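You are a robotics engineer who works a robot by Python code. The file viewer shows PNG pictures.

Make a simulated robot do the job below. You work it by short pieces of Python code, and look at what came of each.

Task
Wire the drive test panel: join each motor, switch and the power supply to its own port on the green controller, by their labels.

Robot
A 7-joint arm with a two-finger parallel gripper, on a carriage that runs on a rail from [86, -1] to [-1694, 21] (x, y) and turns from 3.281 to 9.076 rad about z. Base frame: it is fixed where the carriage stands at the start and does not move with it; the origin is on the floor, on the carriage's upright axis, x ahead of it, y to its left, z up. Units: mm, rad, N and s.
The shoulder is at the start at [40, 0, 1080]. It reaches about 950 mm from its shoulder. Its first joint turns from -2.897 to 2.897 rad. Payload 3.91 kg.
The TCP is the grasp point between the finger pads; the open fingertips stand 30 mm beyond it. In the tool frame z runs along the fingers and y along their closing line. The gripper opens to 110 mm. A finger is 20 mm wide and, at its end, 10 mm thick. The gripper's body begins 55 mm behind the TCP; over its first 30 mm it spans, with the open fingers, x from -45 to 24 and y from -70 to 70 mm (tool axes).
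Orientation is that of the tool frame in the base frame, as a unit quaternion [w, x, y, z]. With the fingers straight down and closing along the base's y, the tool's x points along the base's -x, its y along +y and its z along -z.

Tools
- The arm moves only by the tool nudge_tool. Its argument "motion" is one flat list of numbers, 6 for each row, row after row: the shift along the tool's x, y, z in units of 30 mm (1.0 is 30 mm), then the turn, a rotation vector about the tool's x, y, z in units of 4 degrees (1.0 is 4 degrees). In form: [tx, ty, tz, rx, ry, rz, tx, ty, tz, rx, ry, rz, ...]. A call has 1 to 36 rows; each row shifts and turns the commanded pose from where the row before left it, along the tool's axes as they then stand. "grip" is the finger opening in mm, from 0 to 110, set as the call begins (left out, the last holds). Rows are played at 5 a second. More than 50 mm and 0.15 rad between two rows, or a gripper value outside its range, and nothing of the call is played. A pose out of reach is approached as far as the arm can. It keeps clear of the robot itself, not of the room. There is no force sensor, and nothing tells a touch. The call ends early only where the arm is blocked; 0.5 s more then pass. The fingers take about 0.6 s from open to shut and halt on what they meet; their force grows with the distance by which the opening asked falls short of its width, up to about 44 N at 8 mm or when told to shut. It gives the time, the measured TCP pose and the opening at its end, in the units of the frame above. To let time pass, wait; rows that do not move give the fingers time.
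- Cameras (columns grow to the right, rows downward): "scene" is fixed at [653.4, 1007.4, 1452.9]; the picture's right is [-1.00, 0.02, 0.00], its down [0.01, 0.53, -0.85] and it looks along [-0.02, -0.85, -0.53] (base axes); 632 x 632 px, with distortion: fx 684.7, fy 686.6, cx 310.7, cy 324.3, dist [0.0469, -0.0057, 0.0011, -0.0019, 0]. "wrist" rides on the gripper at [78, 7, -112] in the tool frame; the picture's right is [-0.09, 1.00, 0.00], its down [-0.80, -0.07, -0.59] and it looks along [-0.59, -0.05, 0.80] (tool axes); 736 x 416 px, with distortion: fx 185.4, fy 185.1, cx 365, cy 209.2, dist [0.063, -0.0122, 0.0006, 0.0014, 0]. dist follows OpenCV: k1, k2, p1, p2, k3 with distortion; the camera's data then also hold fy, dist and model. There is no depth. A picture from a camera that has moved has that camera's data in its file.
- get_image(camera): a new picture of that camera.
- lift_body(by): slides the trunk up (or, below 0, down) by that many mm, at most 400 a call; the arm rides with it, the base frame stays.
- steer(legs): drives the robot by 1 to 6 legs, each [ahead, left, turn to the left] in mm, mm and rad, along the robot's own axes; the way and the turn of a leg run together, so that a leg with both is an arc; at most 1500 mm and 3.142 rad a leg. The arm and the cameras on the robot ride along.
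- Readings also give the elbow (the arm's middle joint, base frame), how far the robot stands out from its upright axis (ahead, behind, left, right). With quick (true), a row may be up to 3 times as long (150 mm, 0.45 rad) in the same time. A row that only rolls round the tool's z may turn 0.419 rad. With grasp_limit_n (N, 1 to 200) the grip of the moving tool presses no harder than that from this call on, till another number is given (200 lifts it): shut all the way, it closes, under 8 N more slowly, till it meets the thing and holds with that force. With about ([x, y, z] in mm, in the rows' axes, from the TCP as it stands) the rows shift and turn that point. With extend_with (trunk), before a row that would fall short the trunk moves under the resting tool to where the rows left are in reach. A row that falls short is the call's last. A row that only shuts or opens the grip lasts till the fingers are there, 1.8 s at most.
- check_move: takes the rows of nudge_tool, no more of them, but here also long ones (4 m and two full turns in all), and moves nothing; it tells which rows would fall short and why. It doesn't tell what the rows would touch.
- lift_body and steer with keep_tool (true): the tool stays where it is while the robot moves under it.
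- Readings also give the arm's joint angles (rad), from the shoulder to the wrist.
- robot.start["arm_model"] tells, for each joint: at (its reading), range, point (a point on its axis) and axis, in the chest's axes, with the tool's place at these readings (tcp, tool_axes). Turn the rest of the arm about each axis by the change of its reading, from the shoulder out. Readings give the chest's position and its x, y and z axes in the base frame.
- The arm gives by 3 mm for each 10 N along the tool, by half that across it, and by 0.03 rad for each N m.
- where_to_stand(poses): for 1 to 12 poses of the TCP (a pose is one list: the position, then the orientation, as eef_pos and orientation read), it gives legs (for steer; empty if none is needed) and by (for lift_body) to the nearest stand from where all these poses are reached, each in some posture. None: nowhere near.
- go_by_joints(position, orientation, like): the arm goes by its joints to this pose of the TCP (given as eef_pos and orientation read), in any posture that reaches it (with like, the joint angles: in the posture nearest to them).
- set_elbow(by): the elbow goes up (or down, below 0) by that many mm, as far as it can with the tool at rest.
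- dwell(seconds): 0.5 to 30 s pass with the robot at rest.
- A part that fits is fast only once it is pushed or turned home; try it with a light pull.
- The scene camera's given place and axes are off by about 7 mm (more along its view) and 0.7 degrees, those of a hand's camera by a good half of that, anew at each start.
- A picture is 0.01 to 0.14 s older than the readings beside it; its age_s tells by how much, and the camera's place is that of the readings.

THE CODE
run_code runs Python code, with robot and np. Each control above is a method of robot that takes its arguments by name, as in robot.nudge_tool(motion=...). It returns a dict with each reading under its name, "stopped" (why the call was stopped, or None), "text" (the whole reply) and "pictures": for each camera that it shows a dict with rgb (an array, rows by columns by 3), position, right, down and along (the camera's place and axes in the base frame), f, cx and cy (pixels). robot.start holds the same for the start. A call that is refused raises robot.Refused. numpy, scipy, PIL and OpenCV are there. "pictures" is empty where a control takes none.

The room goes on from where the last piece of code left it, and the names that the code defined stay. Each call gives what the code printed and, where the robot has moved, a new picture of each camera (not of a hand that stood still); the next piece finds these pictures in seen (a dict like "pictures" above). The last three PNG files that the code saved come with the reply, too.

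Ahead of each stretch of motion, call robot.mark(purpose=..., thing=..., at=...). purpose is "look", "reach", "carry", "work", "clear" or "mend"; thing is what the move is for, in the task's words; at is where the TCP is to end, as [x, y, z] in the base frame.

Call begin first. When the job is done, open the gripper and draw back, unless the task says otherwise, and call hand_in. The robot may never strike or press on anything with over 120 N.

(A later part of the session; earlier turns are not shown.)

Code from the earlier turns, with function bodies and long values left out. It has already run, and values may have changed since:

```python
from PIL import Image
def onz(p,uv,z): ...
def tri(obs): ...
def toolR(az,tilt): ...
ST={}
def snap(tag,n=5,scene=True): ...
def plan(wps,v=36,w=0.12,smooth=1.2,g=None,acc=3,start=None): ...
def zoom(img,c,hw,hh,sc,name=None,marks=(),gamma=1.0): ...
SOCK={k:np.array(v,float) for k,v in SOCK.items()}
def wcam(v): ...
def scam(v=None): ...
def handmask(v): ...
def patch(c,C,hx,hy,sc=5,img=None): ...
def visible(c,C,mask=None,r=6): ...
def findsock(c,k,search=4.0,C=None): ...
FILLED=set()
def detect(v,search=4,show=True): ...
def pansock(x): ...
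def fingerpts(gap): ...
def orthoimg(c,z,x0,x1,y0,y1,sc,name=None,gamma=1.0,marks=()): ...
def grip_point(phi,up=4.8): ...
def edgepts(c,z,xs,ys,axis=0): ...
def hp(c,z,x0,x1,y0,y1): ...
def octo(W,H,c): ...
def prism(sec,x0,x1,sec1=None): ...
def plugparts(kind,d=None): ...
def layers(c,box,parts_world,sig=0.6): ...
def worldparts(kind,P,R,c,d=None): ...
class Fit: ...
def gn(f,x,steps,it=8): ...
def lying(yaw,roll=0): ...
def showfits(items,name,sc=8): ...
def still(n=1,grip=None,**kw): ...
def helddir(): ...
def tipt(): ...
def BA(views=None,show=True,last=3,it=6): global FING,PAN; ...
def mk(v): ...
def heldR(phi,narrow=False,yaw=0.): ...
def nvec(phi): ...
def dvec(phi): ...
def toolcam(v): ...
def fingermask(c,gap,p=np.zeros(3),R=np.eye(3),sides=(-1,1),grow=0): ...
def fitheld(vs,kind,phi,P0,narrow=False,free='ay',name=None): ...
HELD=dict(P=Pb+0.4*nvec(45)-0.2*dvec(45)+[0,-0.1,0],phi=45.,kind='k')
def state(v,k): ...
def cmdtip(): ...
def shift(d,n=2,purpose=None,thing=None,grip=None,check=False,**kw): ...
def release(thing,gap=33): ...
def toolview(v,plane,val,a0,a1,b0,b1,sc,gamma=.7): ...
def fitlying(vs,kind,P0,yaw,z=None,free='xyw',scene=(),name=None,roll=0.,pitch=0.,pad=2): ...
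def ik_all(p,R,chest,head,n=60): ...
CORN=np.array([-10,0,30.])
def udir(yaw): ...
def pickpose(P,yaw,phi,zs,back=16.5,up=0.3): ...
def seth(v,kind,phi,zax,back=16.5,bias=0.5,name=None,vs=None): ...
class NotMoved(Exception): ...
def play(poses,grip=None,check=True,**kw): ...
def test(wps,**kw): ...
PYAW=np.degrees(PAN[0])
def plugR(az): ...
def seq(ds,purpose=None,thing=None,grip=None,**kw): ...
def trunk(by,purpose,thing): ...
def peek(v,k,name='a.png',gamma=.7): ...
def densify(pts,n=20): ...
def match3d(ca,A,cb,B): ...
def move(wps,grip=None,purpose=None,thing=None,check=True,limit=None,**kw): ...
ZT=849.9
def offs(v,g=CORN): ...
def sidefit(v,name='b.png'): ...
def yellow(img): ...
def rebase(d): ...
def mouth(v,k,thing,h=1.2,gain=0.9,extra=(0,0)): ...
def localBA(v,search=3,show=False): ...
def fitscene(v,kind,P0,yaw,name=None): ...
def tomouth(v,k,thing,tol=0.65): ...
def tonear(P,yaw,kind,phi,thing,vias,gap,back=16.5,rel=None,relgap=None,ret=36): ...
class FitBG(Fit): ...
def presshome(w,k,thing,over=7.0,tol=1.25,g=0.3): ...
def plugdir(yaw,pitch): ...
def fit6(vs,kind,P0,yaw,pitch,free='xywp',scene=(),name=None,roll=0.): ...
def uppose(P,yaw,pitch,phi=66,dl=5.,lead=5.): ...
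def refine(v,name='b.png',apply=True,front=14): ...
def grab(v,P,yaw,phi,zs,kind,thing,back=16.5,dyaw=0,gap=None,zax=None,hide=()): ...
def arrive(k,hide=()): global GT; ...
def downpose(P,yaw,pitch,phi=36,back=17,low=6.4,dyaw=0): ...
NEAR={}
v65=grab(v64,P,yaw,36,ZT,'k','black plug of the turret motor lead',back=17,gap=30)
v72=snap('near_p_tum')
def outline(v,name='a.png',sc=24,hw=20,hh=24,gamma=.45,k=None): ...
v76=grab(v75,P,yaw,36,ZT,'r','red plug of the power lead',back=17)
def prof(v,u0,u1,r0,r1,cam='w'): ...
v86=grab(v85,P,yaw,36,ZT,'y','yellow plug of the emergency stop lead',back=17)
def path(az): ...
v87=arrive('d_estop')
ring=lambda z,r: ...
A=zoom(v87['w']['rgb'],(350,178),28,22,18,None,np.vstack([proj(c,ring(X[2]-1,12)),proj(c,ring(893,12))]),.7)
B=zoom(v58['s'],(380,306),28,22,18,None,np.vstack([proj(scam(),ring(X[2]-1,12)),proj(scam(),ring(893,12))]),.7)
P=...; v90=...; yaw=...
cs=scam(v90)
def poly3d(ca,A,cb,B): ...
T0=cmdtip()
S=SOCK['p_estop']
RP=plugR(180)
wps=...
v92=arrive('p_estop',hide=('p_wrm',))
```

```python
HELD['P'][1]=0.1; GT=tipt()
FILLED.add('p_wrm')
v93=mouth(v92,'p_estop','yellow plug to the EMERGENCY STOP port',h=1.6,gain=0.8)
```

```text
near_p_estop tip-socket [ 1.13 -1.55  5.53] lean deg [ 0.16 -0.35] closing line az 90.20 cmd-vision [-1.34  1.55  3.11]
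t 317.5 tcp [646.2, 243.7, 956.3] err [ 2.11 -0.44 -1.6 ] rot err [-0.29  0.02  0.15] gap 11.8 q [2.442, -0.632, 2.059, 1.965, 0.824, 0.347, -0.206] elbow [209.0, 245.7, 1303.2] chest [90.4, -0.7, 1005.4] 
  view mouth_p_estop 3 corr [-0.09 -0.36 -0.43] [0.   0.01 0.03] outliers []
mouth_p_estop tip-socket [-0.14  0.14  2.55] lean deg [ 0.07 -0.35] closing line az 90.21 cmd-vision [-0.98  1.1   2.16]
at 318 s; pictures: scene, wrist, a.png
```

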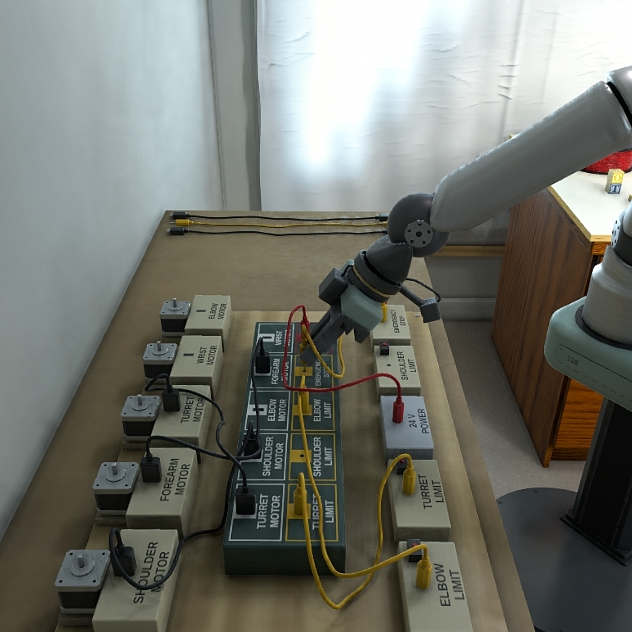

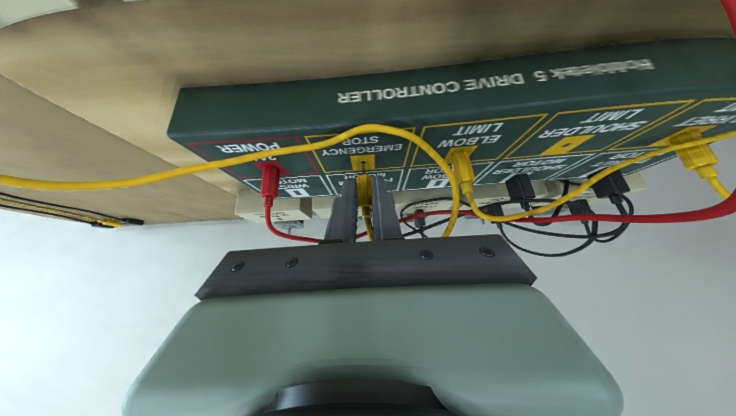

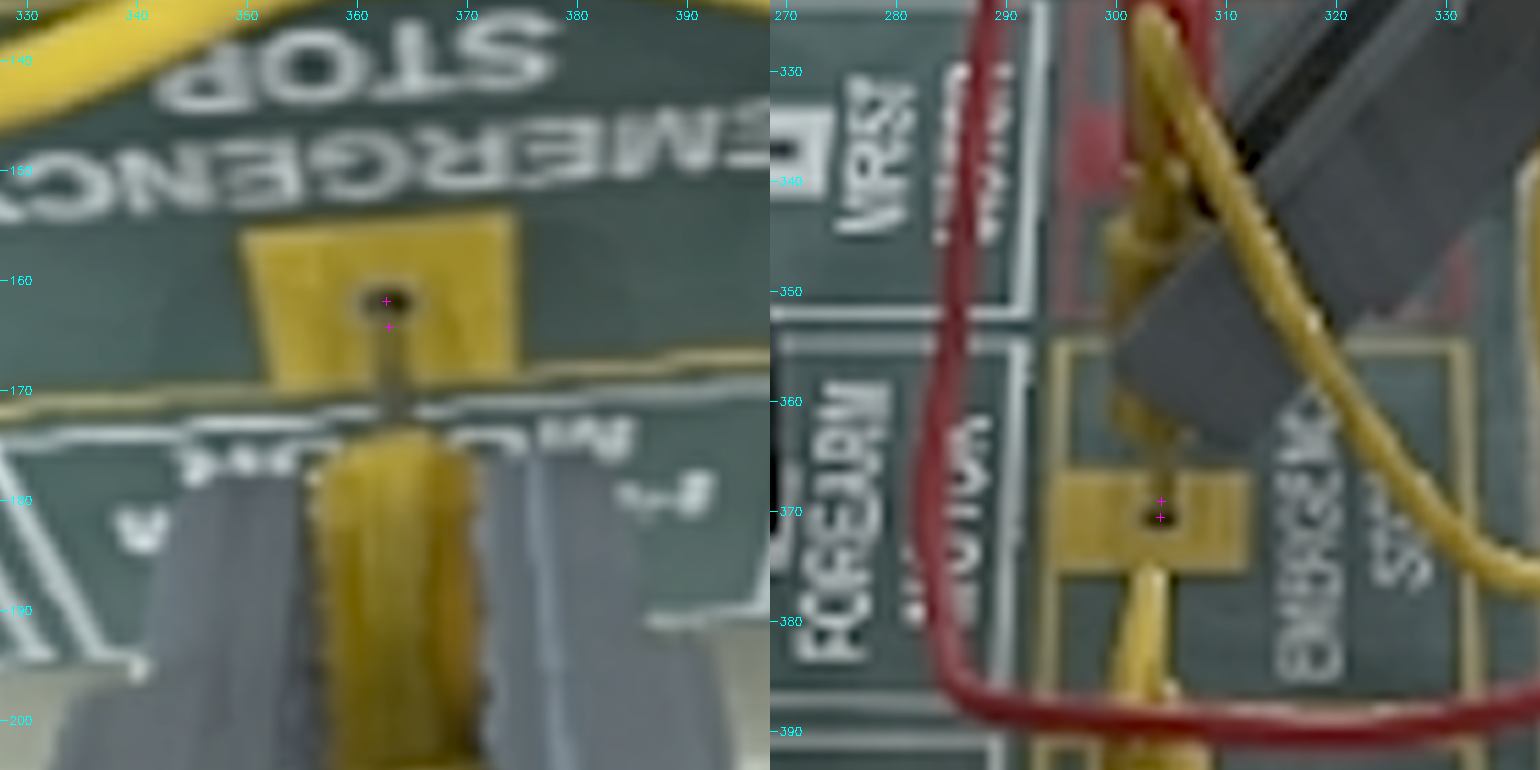

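```python
v94=presshome(v93,'p_estop','the yellow plug in the EMERGENCY STOP port',over=7.5,g=0)
kind,P,yaw=NEAR['L2']
P,yaw=fitlying([v86,v76,v65],kind,P,yaw,name=None)
C,R=pickpose(P,yaw,36,ZT,back=17); G0=ST['p']+ST['R']@CORN; z=ST['R'][:,2]
vias=[(np.array([615,215,1040.]),toolR(182,-25)),(np.array([570,60,1060.]),toolR(184,5)),(np.array([512,-160,1000.]),toolR(184,38))]
print(test([(G0-42*z+[0,0,4],ST['R'],14)]+vias+[(C-8*udir(yaw)+[0,0,75],toolR(yaw+3,50)),(C-3*udir(yaw)+[0,0,24],R,18),(C,R)],g=CORN,v=42,w=0.135))
```

```text
t 318.7 tcp [644.3, 242.8, 950.1] err [ 0.21 -1.34  0.75] rot err [-0.21 -0.6   0.29] gap 11.8 q [2.461, -0.625, 2.091, 1.977, 0.841, 0.312, -0.227] elbow [215.4, 244.2, 1302.8] chest [90.4, -0.7, 1005.4] 
  view half_p_estop 3 corr [ 0.51 -0.12 -1.2 ] [-0.02  0.02 -0.03] outliers []
half_p_estop tip-socket [-0.02  0.06 -3.83] lean deg [ 0.59 -0.16] closing line az 90.25 cmd-vision [-1.09  1.18 -0.02]
t 321.0 tcp [644.0, 242.9, 939.7] err [-0.09 -1.24 -3.85] rot err [ 0.07 -0.34  0.14] gap 11.8 q [2.484, -0.627, 2.124, 1.984, 0.86, 0.295, -0.243] elbow [217.9, 241.4, 1299.9] chest [90.6, -0.6, 1005.1] 
  view pull_p_estop 2 corr [ 0.5  -0.45  0.71] [-0.02 -0.06 -0.02] outliers []
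pull_p_estop tip-socket [ -0.09  -0.07 -12.88] lean deg [0.43 0.08] closing line az 90.16 cmd-vision [-1.02  1.3   3.24]
depth 12.88 (home 13.0), shift in grip 0.26, pull 1.1 mm
front [ 465.45 -333.51  856.3 ] yaw 179.7 pitch 0.0 roll 0.0 rms 0.85
would fall short: row 13, 14, 15, 16, 17, 18, 19, 20, 21, 22, 23, 24, 25 (row 13: joint 1 at its end (1 is at the shoulder); short by 15.0 mm and 0.035 rad; another posture of the arm reaches the last pose; with extend_with the robot looks for a place from which the rows are in reach)
at 321 s; pictures: scene, wrist, a.png
```

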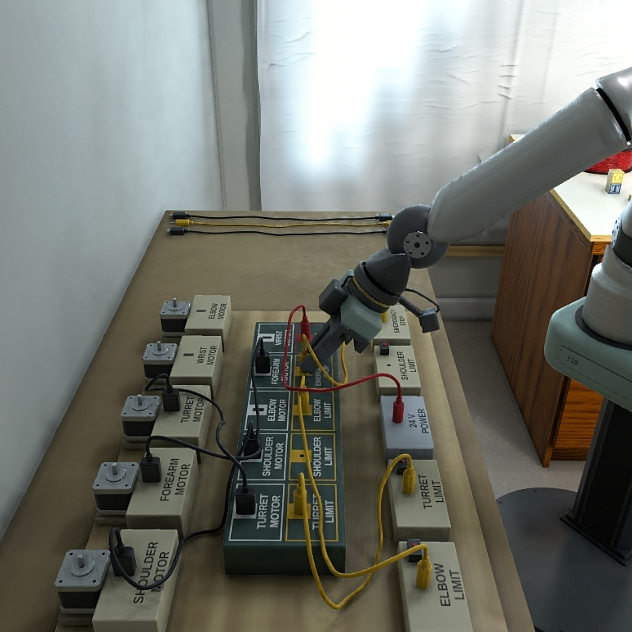

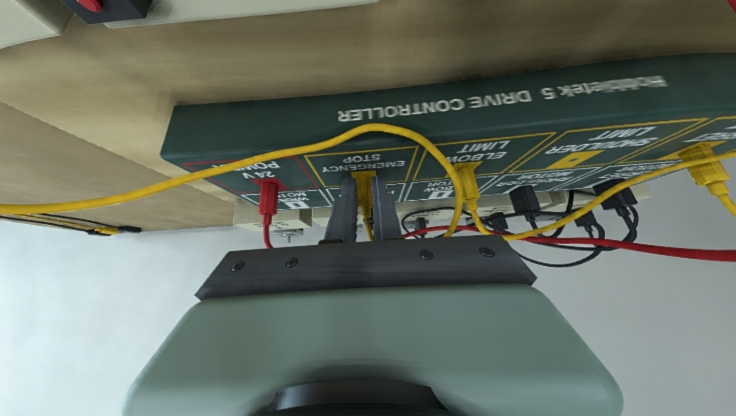

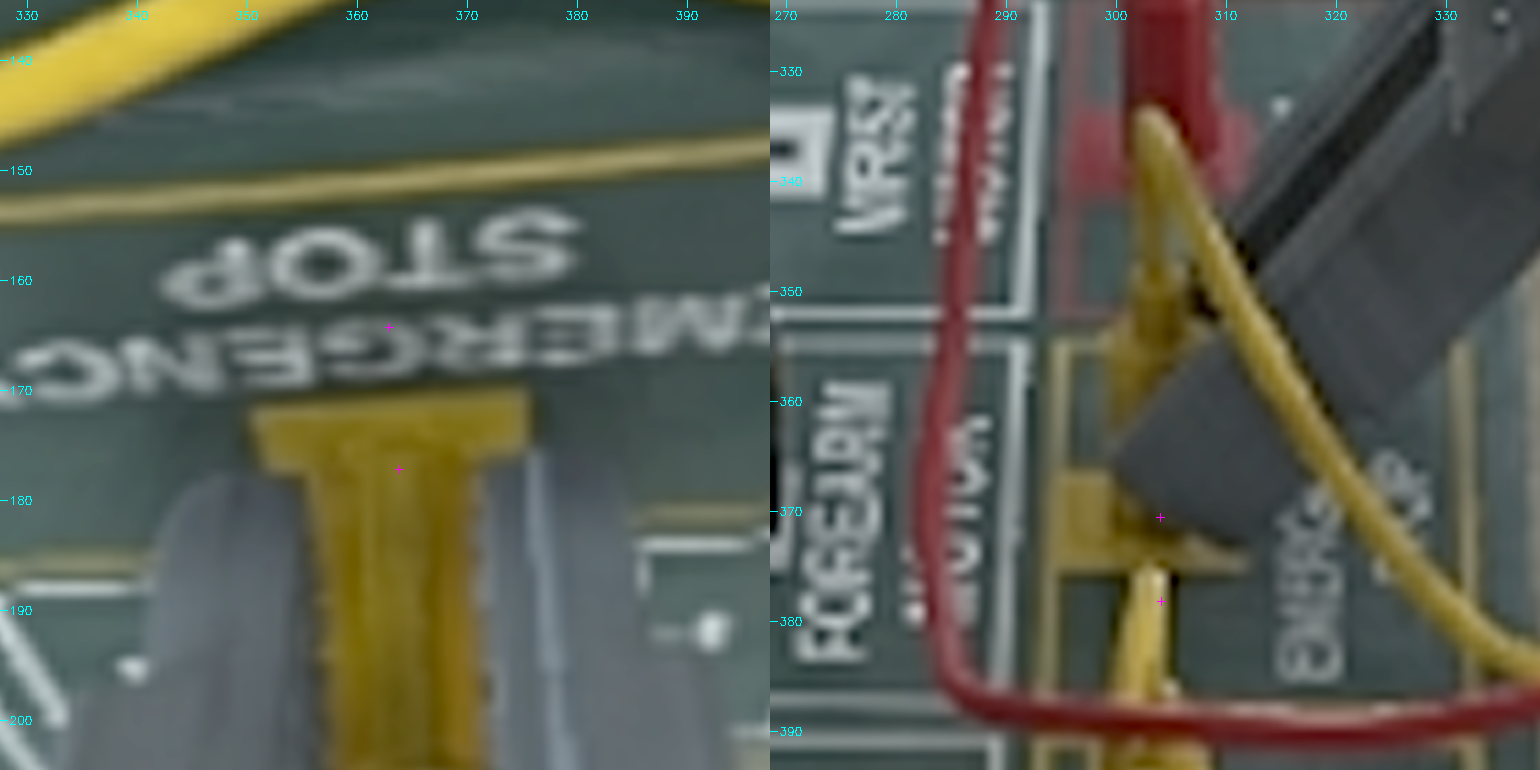

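```python
end=[(C-8*udir(yaw)+[0,0,75],toolR(yaw+3,50)),(C-3*udir(yaw)+[0,0,24],R,18),(C,R)]
st=[(G0-42*z+[0,0,4],ST['R'],14)]
V={
'a':[(np.array([590,205,1050.]),toolR(182,-34)),(np.array([545,50,1075.]),toolR(184,-22)),(np.array([512,-160,1015.]),toolR(184,22))],
'b':[(np.array([595,190,1090.]),toolR(186,-35)),(np.array([570,0,1105.]),toolR(198,-18)),(np.array([525,-180,1015.]),toolR(194,22))],
'c':[(np.array([575,210,1040.]),toolR(178,-33)),(np.array([520,70,1045.]),toolR(178,-15)),(np.array([505,-130,1005.]),toolR(182,25))],
}
for k,vs in V.items(): print(k,len(plan(st+vs+end[:2],g=CORN,v=42,w=0.135)[0]) if 0 else '',test(st+vs+end,g=CORN,v=42,w=0.135)[:260])
print(robot.start['arm_model'])
```

```text
a  every row is in reach
b  every row is in reach
c  every row is in reach
{'at': [0.2241, -0.04049, -0.10193, 1.90293, -0.00436, 1.27898, -0.32463], 'range': [[-2.86234, 2.86234], [-1.46608, 2.05949], [-2.56563, 2.56563], [0.03491, 2.56563], [-2.86234, 2.86234], [-2.00713, 2.00713], [-3.00197, 3.00197]], 'point': [[40.0, 0.0, -160.0], [40.0, 0.0, 0.0], [35.5, 1.0, 113.9], [60.8, -8.7, 381.2], [175.6, -47.5, 384.3], [397.8, -122.3, 313.8], [397.8, -122.3, 243.8]], 'axis': [[0.0, 0.0, -1.0], [0.2222, 0.975, 0.0], [-0.0395, 0.009, 0.9992], [0.3201, 0.9474, 0.0041], [0.9077, -0.3055, -0.2877], [0.319, 0.9478, 0.0], [0.0, 0.0, -1.0]], 'slides': [False, False, False, False, False, False, False], 'tcp': [397.8, -122.3, 108.8], 'tool_axes': [[-1.0, 0.0, 0.0], [0.0, 1.0, 0.0], [0.0, 0.0, -1.0]]}
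at 321 s; pictures: scene, wrist
```

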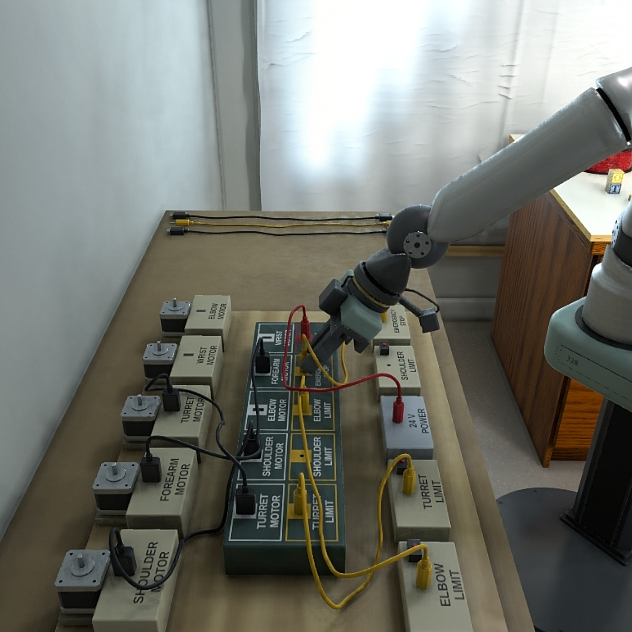

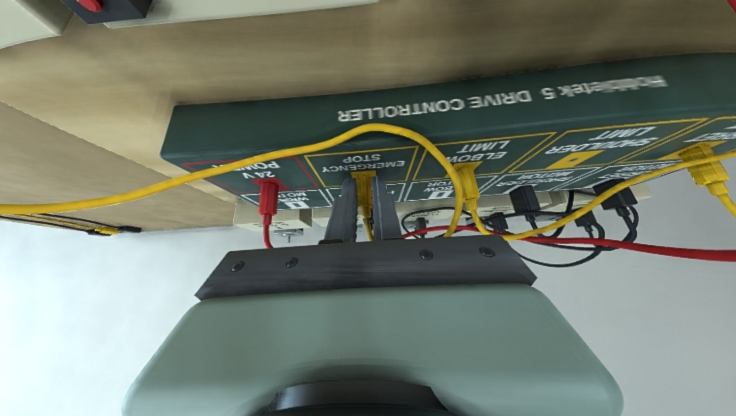

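```python
FILLED.discard('p_wrm')
v95,P,yaw=tonear(P,yaw,'k',36,'black plug of the elbow motor lead',V['a'],26,back=17,rel='yellow plug in the EMERGENCY STOP port',relgap=26,ret=44)
```

```text
t 321.6 tcp [644.2, 242.1, 941.0] err [ 0.11 -2.04 -2.55] rot err [ 0.22 -0.34  0.07] gap 25.6 q [2.485, -0.623, 2.126, 1.988, 0.862, 0.291, -0.246] elbow [220.1, 241.3, 1299.1] chest [90.3, -0.7, 1005.4] 
t 327.5 tcp [503.1, -334.2, 898.9] err [-0.74 -0.52 -1.02] rot err [-0.  0.  0.] gap 25.6 q [1.417, 0.998, 0.374, 1.201, -0.681, 1.901, -0.325] elbow [370.9, -208.0, 1182.8] chest [90.3, -0.6, 1005.8] 
front [ 465.6  -332.16  856.3 ] yaw 177.8 pitch 0.0 roll 0.0 rms 1.14
at 327 s; pictures: scene, wrist, a.png
```

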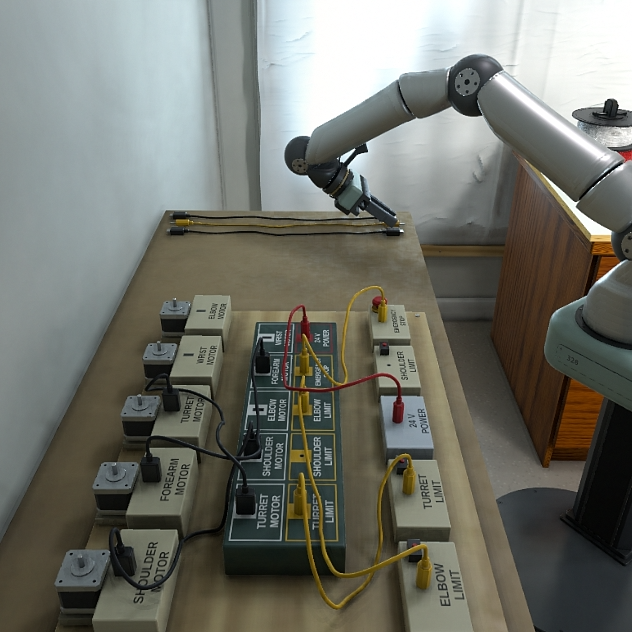

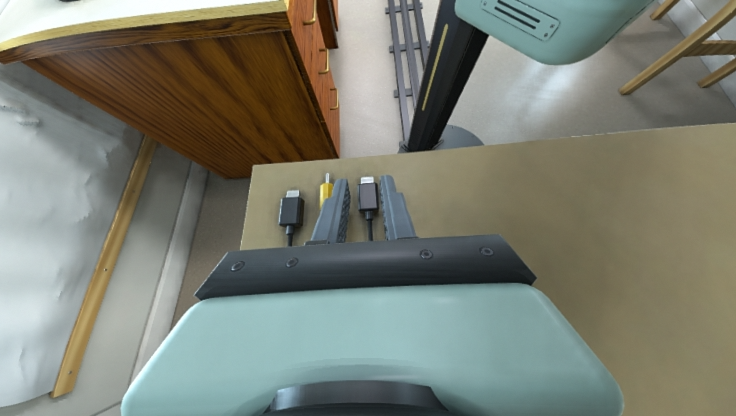

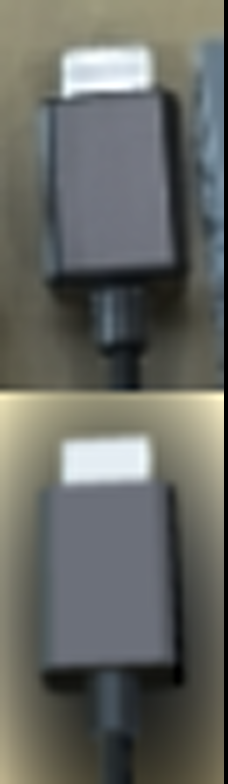

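```python
v96=grab(v95,P,178.7,36,ZT,'k','black plug of the wrist motor lead',back=17,gap=30)
GT=tipt(); T0=cmdtip(); S=SOCK['p_wrm']; RP=plugR(270+PYAW); print(T0,HELD)
wps=[(T0+[6,0,65],toolR(179,50),24),((515,-331,1000),toolR(180,18)),((575,-327,1115),toolR(184,-15)),((615,-285,1200),toolR(198,-34)),((670,-70,1135),toolR(235,-36)),(S+[-6,-30,105],toolR(264,-36)),(S+[0,0,38],RP),(S+[0,0,8],RP,12)]
print(test(wps,v=42,w=0.135))
assert abs(HELD['P'][2]-38.8)<2.5
move(wps,v=42,w=0.135,purpose='carry',thing='black plug to the WRIST MOTOR port')
v97=arrive('p_wrm')
```

```text
t 328.7 tcp [502.4, -334.1, 875.3] err [ 0.76 -1.21 -0.97] rot err [-0.06 -0.1  -0.08] gap 29.7 q [1.415, 1.038, 0.36, 1.192, -0.67, 1.874, -0.302] elbow [375.2, -212.4, 1168.2] chest [89.8, -1.5, 1006.9] 
t 329.3 tcp [502.0, -334.9, 875.5] err [ 0.36 -2.01 -0.77] rot err [-0.01  0.26  0.02] gap 18.5 q [1.412, 1.038, 0.358, 1.192, -0.67, 1.878, -0.302] elbow [375.9, -209.9, 1168.8] chest [89.8, -1.5, 1006.8] 
corner z 849.8 delta 6.66 phi 35.8 front [ 5.5   0.36 40.1 ] ahead of corner 17.3 0.95
[ 457.23 -331.51  857.21] {'P': array([ 5.55,  0.37, 40.01]), 'phi': np.float64(35.83043351657353), 'kind': 'k', 'narrow': False}
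every row is in reach
t 336.1 tcp [717.0, 137.5, 958.2] err [-2.74 -1.91 -0.63] rot err [ 0.09  0.12 -0.16] gap 18.5 q [1.227, 0.908, 1.0, 1.445, -0.126, 0.986, -1.36] elbow [401.2, -121.8, 1224.5] chest [90.2, -0.2, 1007.0] 
  view near_p_wrm 4 corr [-0.02  0.45  0.33] [ 0.   -0.07  0.06] outliers []
refine h 1.04 delta 7.79 front [ 6.05  0.3  38.92] cost [32. 29. 27. 28. 29. 24. 15.  5.  0.  4. 11. 21. 32.]
near_p_wrm tip-socket [-2.32 -0.91  7.69] lean deg [-0.06  0.07] closing line az 179.11 cmd-vision [ 2.36 -0.12  0.91]
at 336 s; pictures: scene, wrist, c.png, b.png, a.png
```

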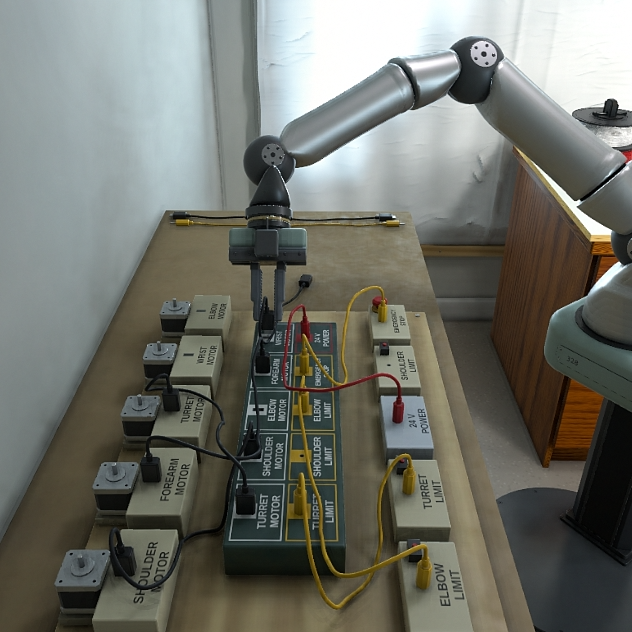

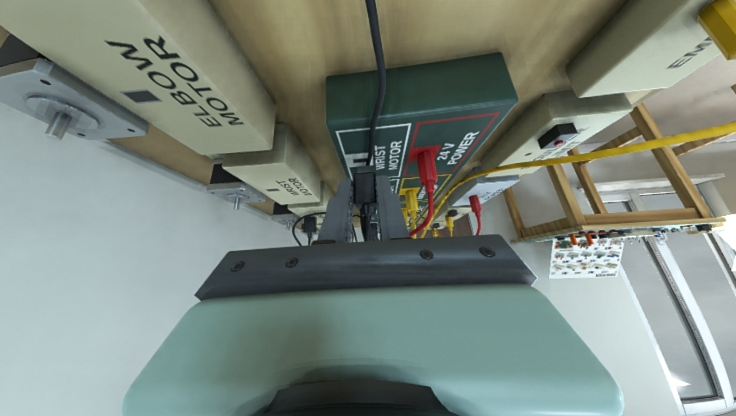

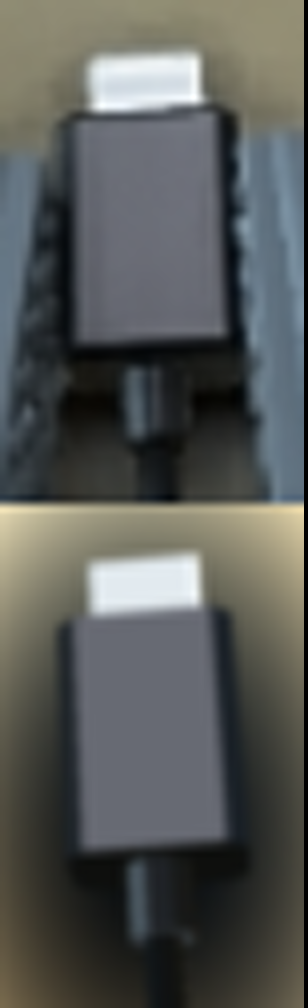

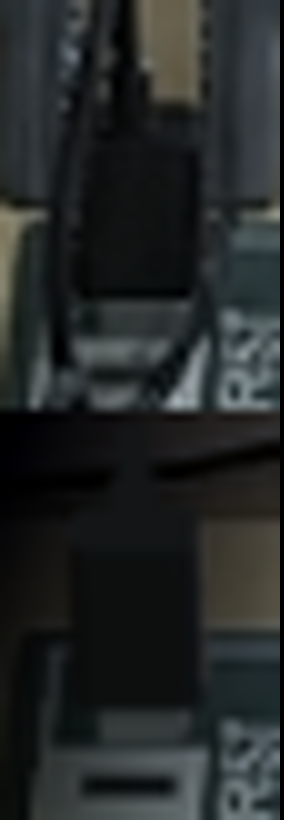

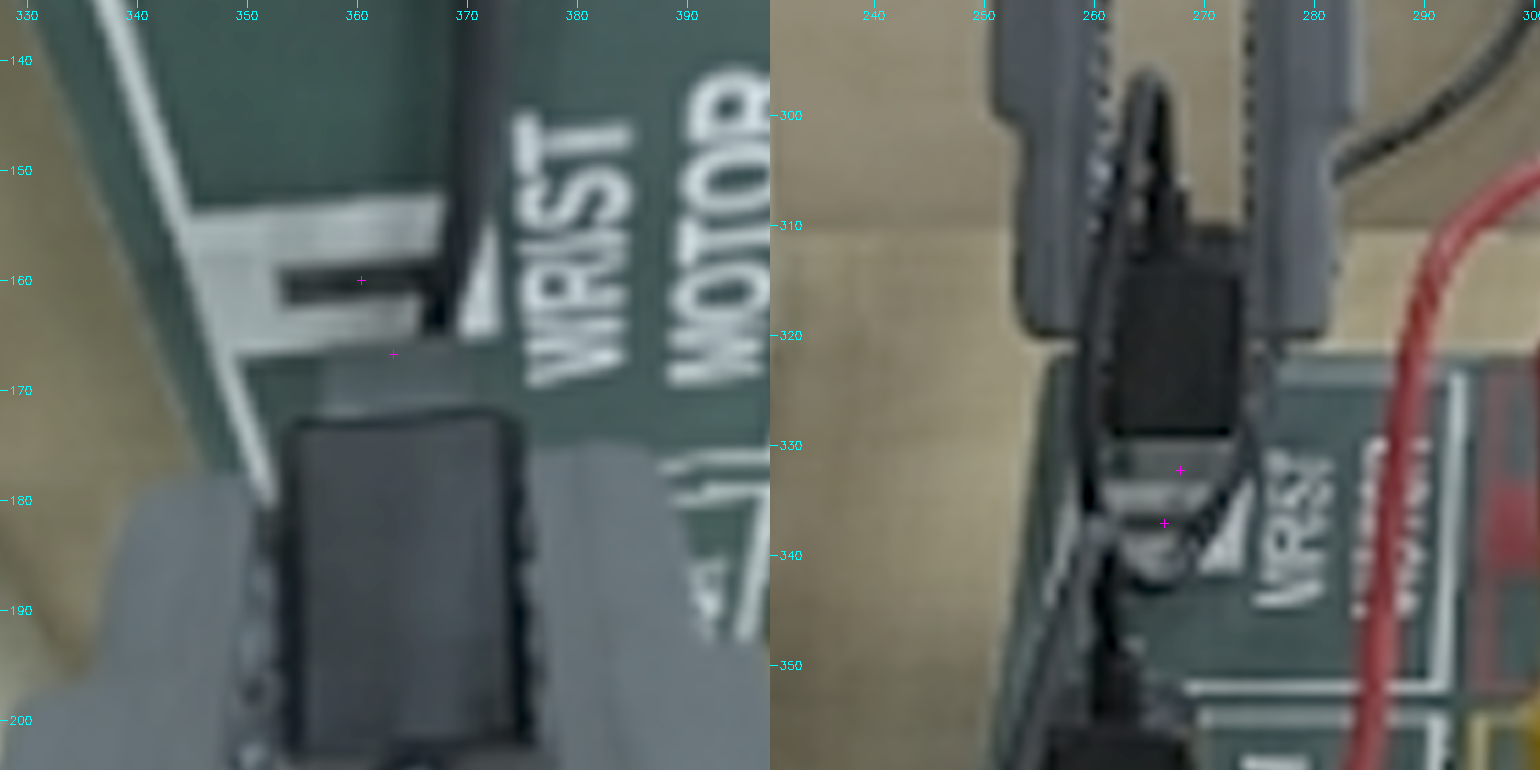

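```python
poly3d(wcam(v97),[(366.7,164),(368.3,158),(369.8,150),(371,140),(373,126),(382,100)],scam(v97),[(263,341.5),(266,342),(269,339.5),(272.5,335),(274.5,329),(275.5,322),(278,312),(283,305)])
print(onz(wcam(v97),[(366.7,164),(368.3,158),(369.8,150),(371,140)],908.4)-SOCK['p_wrm'])
zoom(v97['w']['rgb'],(366,140),50,60,8,'a.png',gamma=.6)
```

```text
(366.7, 164) [714. 164. 907.] 0.0
(368.3, 158) [712. 156. 906.] 0.0
(369.8, 150) [710. 146. 906.] 0.0
(371, 140) [708. 132. 907.] 0.0
(373, 126) [706. 112. 912.] 0.0
(382, 100) [701.  90. 915.] 0.0
[[ -5.28   4.45   2.07]
 [ -7.48  -5.07   2.07]
 [ -9.54 -16.33   2.07]
 [-11.24 -28.49   2.07]]
at 336 s; pictures: a.png
```

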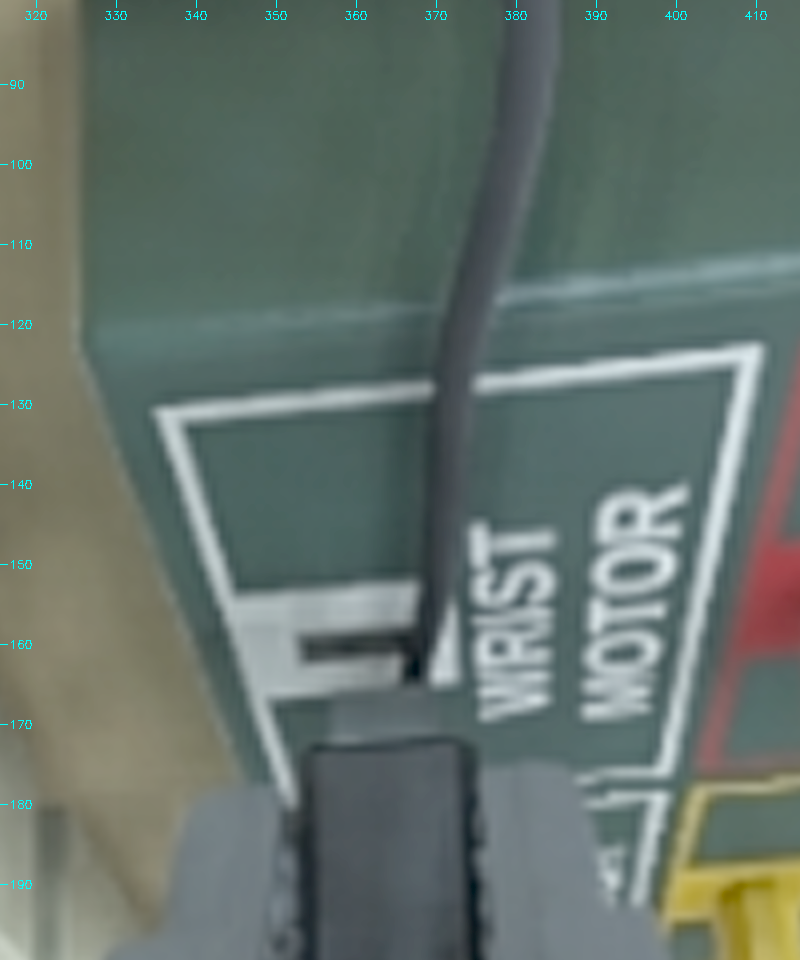

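```python
e=state(v97,'p_wrm')
pts=np.array([e,[2,0.5,6.8],[6,2,4.8],[6,2.5,2.0],[1.5,3,1.9],[-3,3,1.9],[-7.5,3,1.9],[-12,3,1.9],[-12,3,1.9],[-8,2,2.0],[-4,1,2.1],[-1.2,0.3,2.2],[0,0,2.2]])
seq([tuple(d) for d in np.diff(pts,axis=0)],'work','sweep the wrist motor cable off its port')
FILLED.add('p_wrm'); v98=snap('mouth_p_wrm'); localBA(v98); state(v98,'p_wrm'); peek(v98,'p_wrm')
```

```text
near_p_wrm tip-socket [-2.32 -0.91  7.69] lean deg [-0.06  0.07] closing line az 179.11 cmd-vision [ 2.36 -0.12  0.91]
t 338.8 tcp [721.6, 139.5, 951.0] err [-0.46 -0.82 -2.34] rot err [ 0.09  0.12 -0.16] gap 18.5 q [1.215, 0.92, 0.988, 1.435, -0.129, 0.983, -1.363] elbow [402.4, -123.8, 1219.2] chest [90.4, -0.2, 1007.0] 
  view mouth_p_wrm 3 corr [-0.6   0.39  0.2 ] [-0.02  0.04  0.03] outliers []
mouth_p_wrm tip-socket [1.13 0.35 1.15] lean deg [-0.13  0.06] closing line az 179.15 cmd-vision [ 1.21 -0.46  1.97]
at 339 s; pictures: scene, wrist, a.png
```

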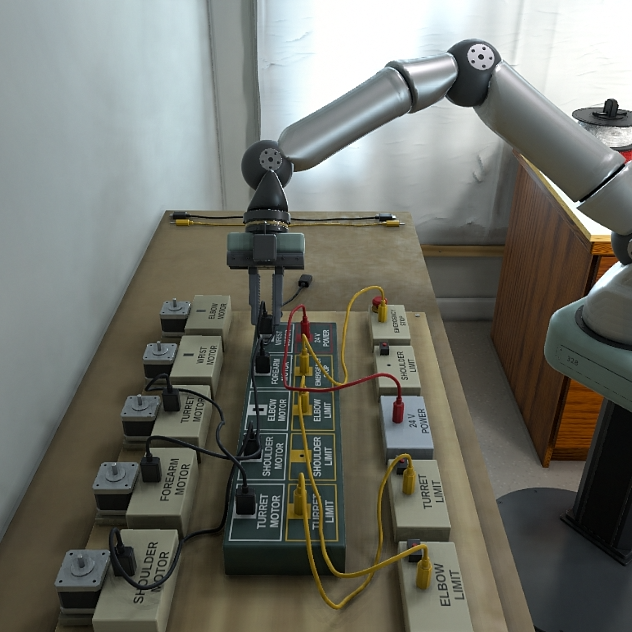

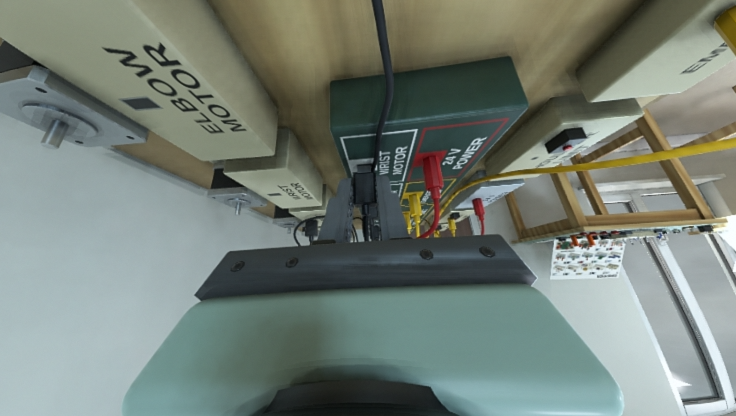

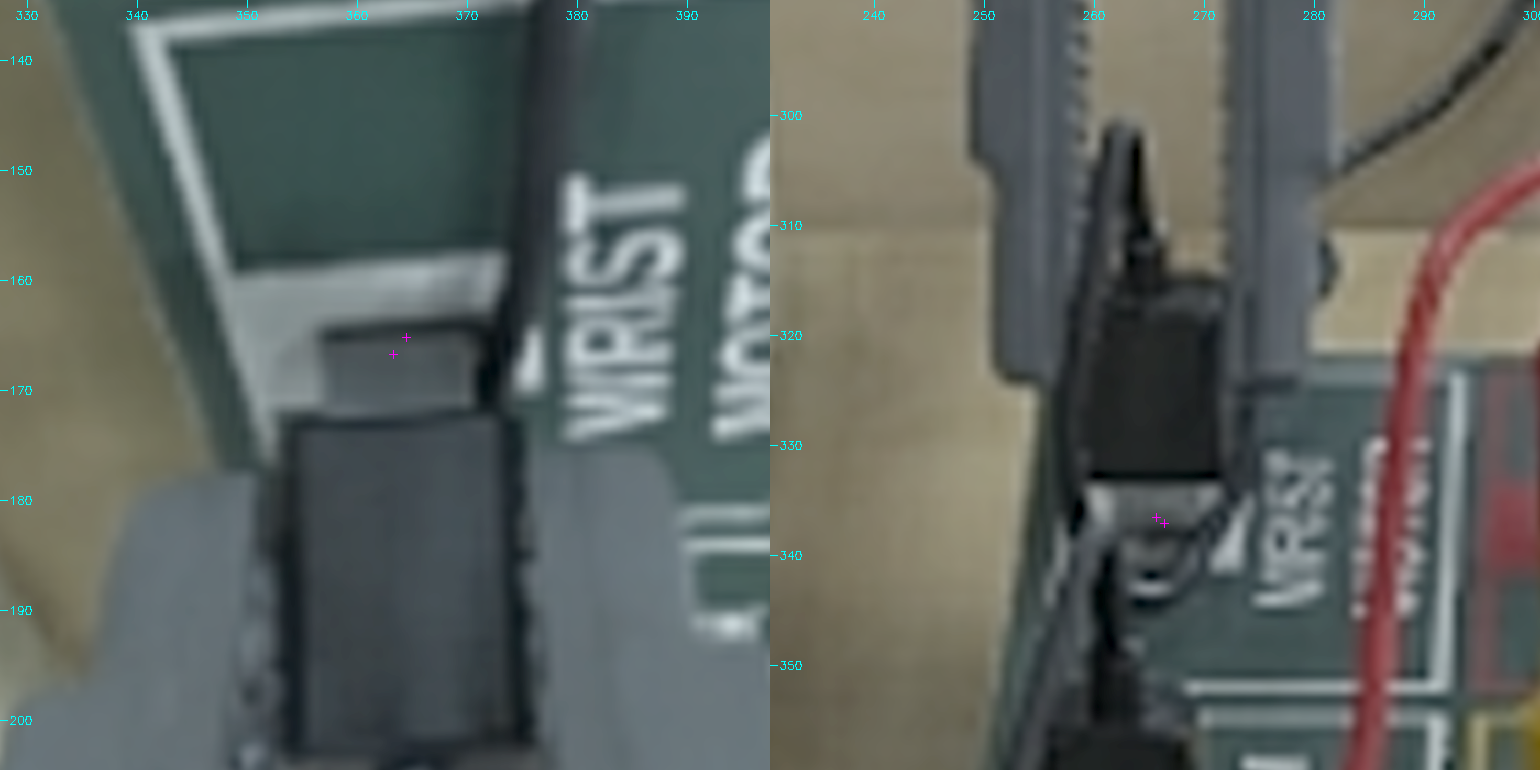

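```python
GT=tipt(); S=SOCK['p_wrm']; o=np.array([1.8,-0.2,1.5]); RP=ST['R']
wps=[(S+o+[4,0,8],RP,8),(S+o+[35,0,9],RP,18),(S+o+[64,-2,5],RP,16),(S+o+[54,-2,2],RP,8),(S+o+[30,0,8],RP,12),(S+o+[0,0,8],RP,10)]
print(test(wps,v=18))
move(wps,v=18,smooth=0.7,purpose='mend',thing='lay the wrist motor cable off its port')
FILLED.discard('p_wrm'); v99=snap('near_p_wrm'); localBA(v99); state(v99,'p_wrm'); peek(v99,'p_wrm')
```

```text
every row is in reach
t 342.0 tcp [720.6, 138.6, 958.3] err [-0.91 -1.64 -1.42] rot err [ 0.09 -0.24 -0.11] gap 18.5 q [1.227, 0.916, 1.007, 1.436, -0.141, 0.986, -1.354] elbow [403.0, -128.0, 1222.8] chest [89.5, 0.3, 1007.1] 
  view near_p_wrm 3 corr [-0.49 -0.02 -0.18] [ 0.01  0.06 -0.05] outliers []
near_p_wrm tip-socket [ 0.87 -0.65  7.85] lean deg [0.26 0.09] closing line az 179.19 cmd-vision [0.92 0.45 1.65]
at 342 s; pictures: scene, wrist, a.png
```

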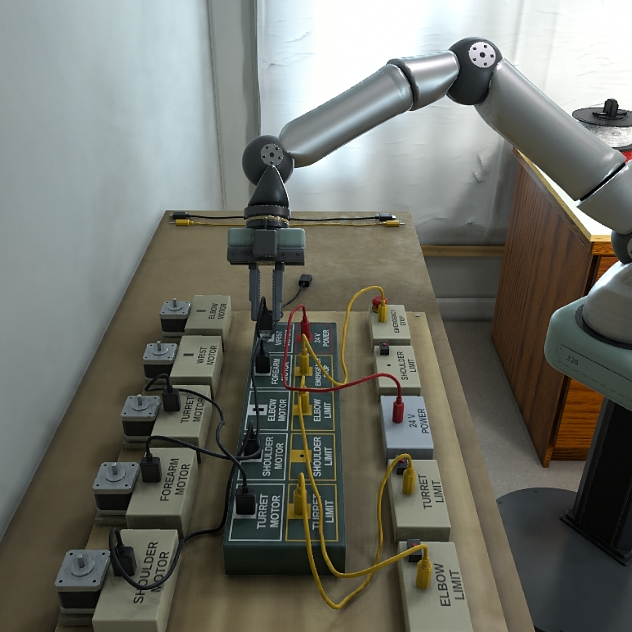

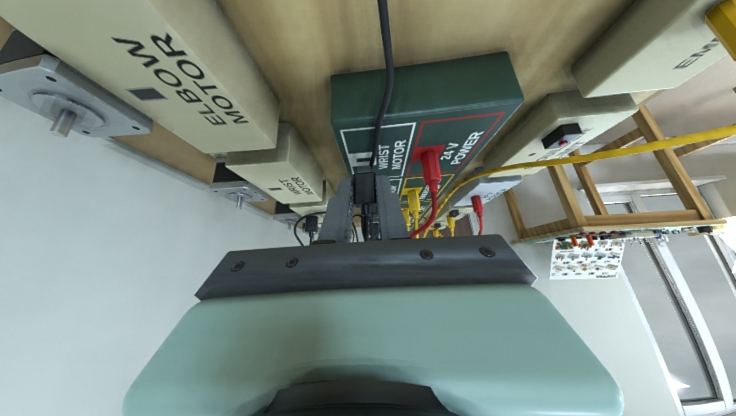

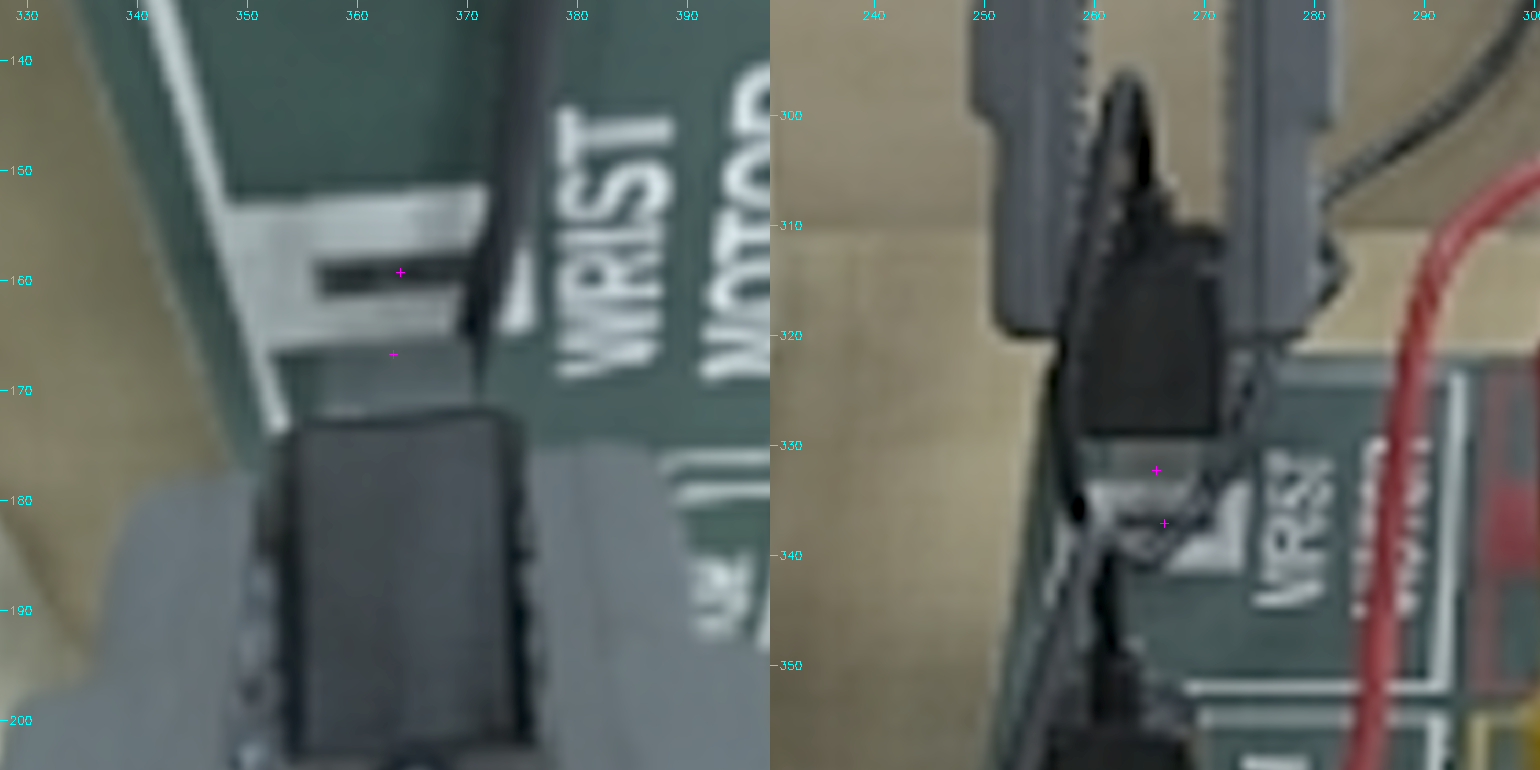

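```python
A=zoom(v99['s'],(280,310),45,45,11,None,gamma=.5); B=zoom(v99['w']['rgb'],(375,124),70,123.75,4,None,gamma=.6)
print(A.shape,B.shape); h=min(A.shape[0],B.shape[0]); Image.fromarray(np.hstack([A[:h],B[:h]])).save('a.png')
print(onz(scam(v99),(307,278),ZT+6.4))
for az in (90,): 
    R9=plugR(az+PYAW); 
    for way in ((225,180,135),(315,0,45)):
        print(way,test([(S+[0,0,40],plugR(way[0])),(S+[0,0,60],plugR(way[1])),(S+[0,0,45],plugR(way[2])),(S+[0,0,20],R9),(S+[0,0,-10],R9)],v=30,w=0.135)[:250])
```

```text
Traceback (most recent call last):
  File "code138", line 1, in <module>
    A=zoom(v99['s'],(280,310),45,45,11,None,gamma=.5); B=zoom(v99['w']['rgb'],(375,124),70,123.75,4,None,gamma=.6)
                                                         ~~~~^^^^^^^^^^^^^^^^^^^^^^^^^^^^^^^^^^^^^^^^^^^^^^^^^^^^^
  File "code9", line 78, in zoom
    for y in range((y0//step+1)*step,y0+2*hh,step):
             ~~~~~^^^^^^^^^^^^^^^^^^^^^^^^^^^^^^^^
TypeError: 'float' object cannot be interpreted as an integer
at 342 s; pictures: none, as the robot has not moved
```

```python
A=zoom(v99['s'],(280,310),45,45,11,None,gamma=.5); B=zoom(v99['w']['rgb'],(375,124),70,124,4,None,gamma=.6)
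h=min(A.shape[0],B.shape[0]); Image.fromarray(np.hstack([A[:h],B[:h]])).save('a.png')
print(onz(scam(v99),(307,278),ZT+6.4))
R9=plugR(90+PYAW)
for way in ((225,180,135),(315,0,45)):
    print(way,test([(S+[0,0,40],plugR(way[0])),(S+[0,0,60],plugR(way[1])),(S+[0,0,45],plugR(way[2])),(S+[0,0,20],R9),(S+[0,0,-10],R9)],v=30,w=0.135)[:250])
```

```text
[[ 659.76 -121.62  856.3 ]]
(225, 180, 135) every row is in reach
(315, 0, 45) would fall short: row 11, 12, 13, 14, 15, 16, 17, 18, 19, 20, 21, 22, 23, 24 (row 11: joint 6 at its end (1 is at the shoulder); short by 4.0 mm and 0.105 rad; another posture of the arm reaches the last pose; with extend_with the robot looks for a p
at 342 s; pictures: scene, wrist, a.png
```

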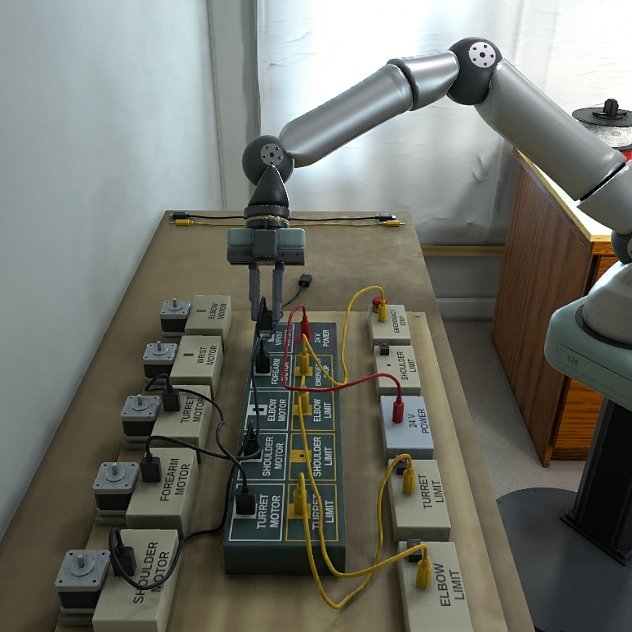

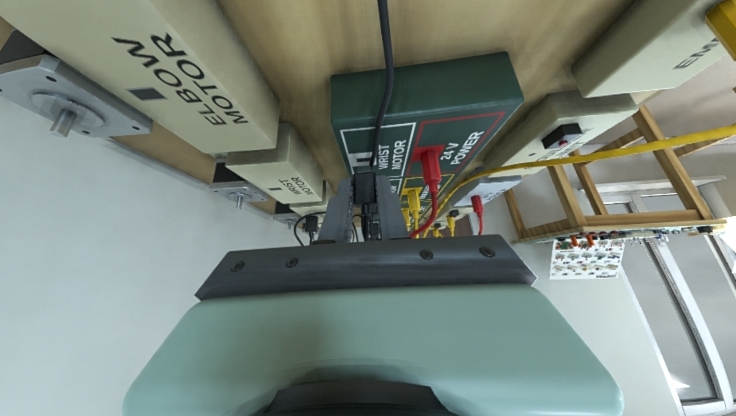

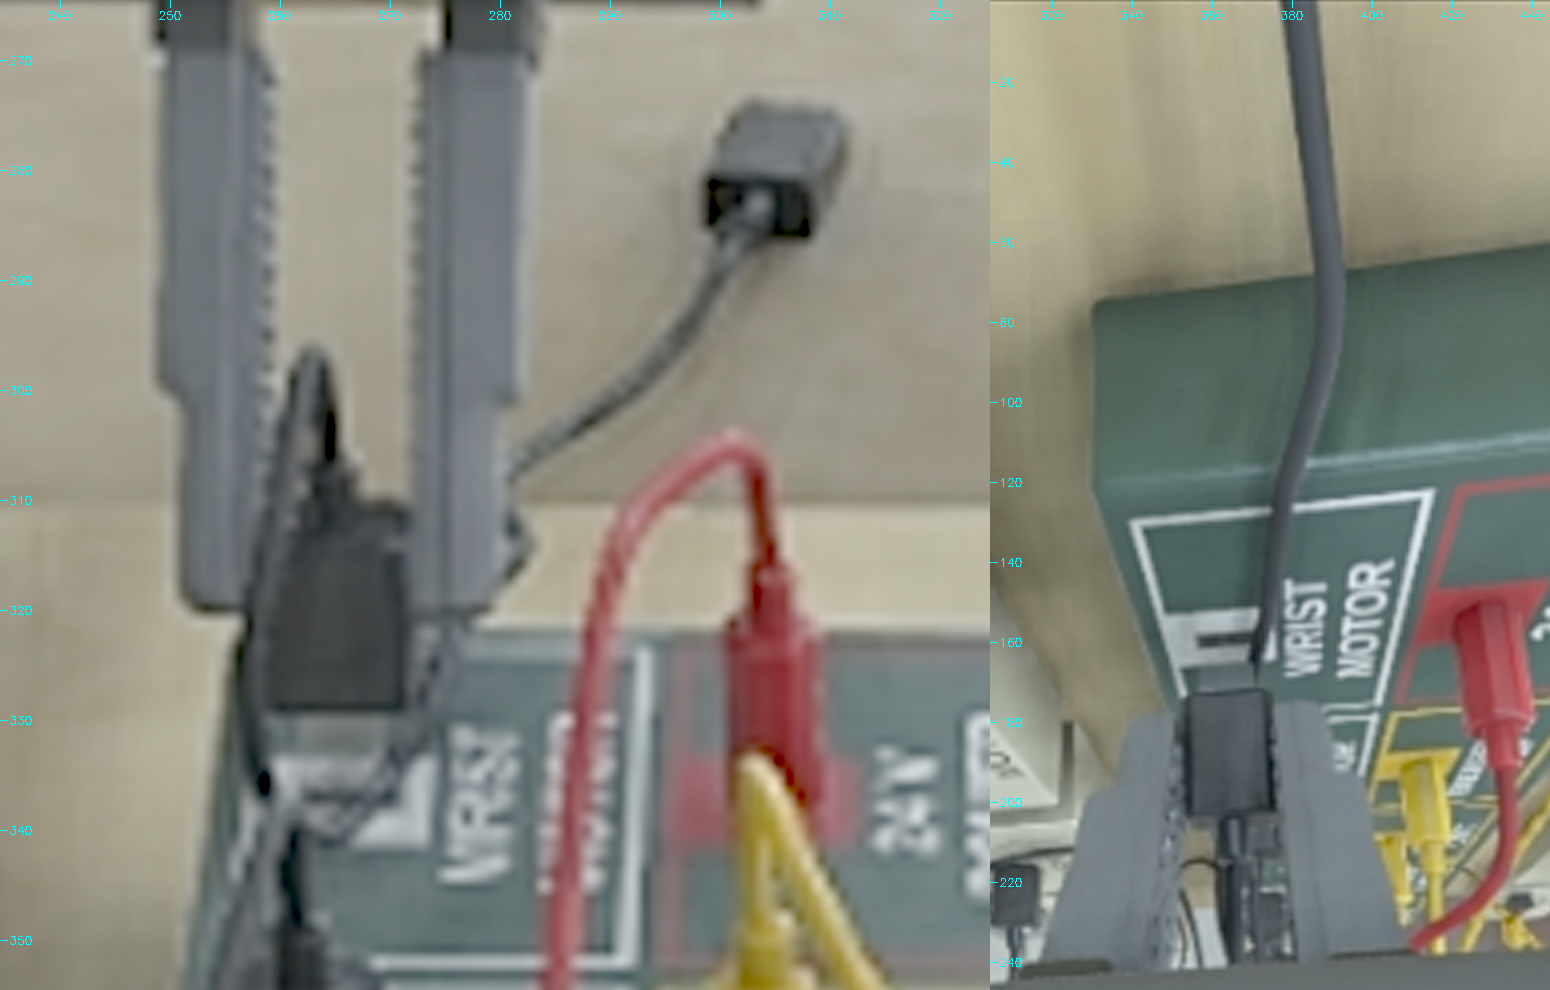

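```python
S=SOCK['d_wrm']; T0=cmdtip(); RP=plugR(270+PYAW); o=np.array([1.6,0.4,1.2])
wps=[(T0+[18,4,16],RP,18),(S+[-40,-10,34],RP,28),(S+o+[0,0,20],RP,20),(S+o+[0,0,7],RP,10)]
print(test(wps,v=28))
move(wps,v=28,purpose='carry',thing='black plug to the WRIST MOTOR')
v100=snap('near_d_wrm'); localBA(v100,4); state(v100,'d_wrm'); peek(v100,'d_wrm')
```

```text
every row is in reach
t 344.4 tcp [830.1, 184.8, 958.5] err [ 0.05 -0.68  0.07] rot err [ 0.09 -0.24 -0.11] gap 18.5 q [0.866, 1.162, 0.901, 0.756, -0.199, 1.278, -1.34] elbow [475.8, -30.3, 1133.5] chest [89.6, 0.4, 1007.1] 
  view near_d_wrm 3 corr [-0.8  -0.11 -0.02] [ 0.1   0.03 -0.04] outliers []
near_d_wrm tip-socket [0.95 0.36 7.77] lean deg [0.25 0.12] closing line az 179.13 cmd-vision [0.63 0.04 0.43]
at 344 s; pictures: scene, wrist, a.png
```

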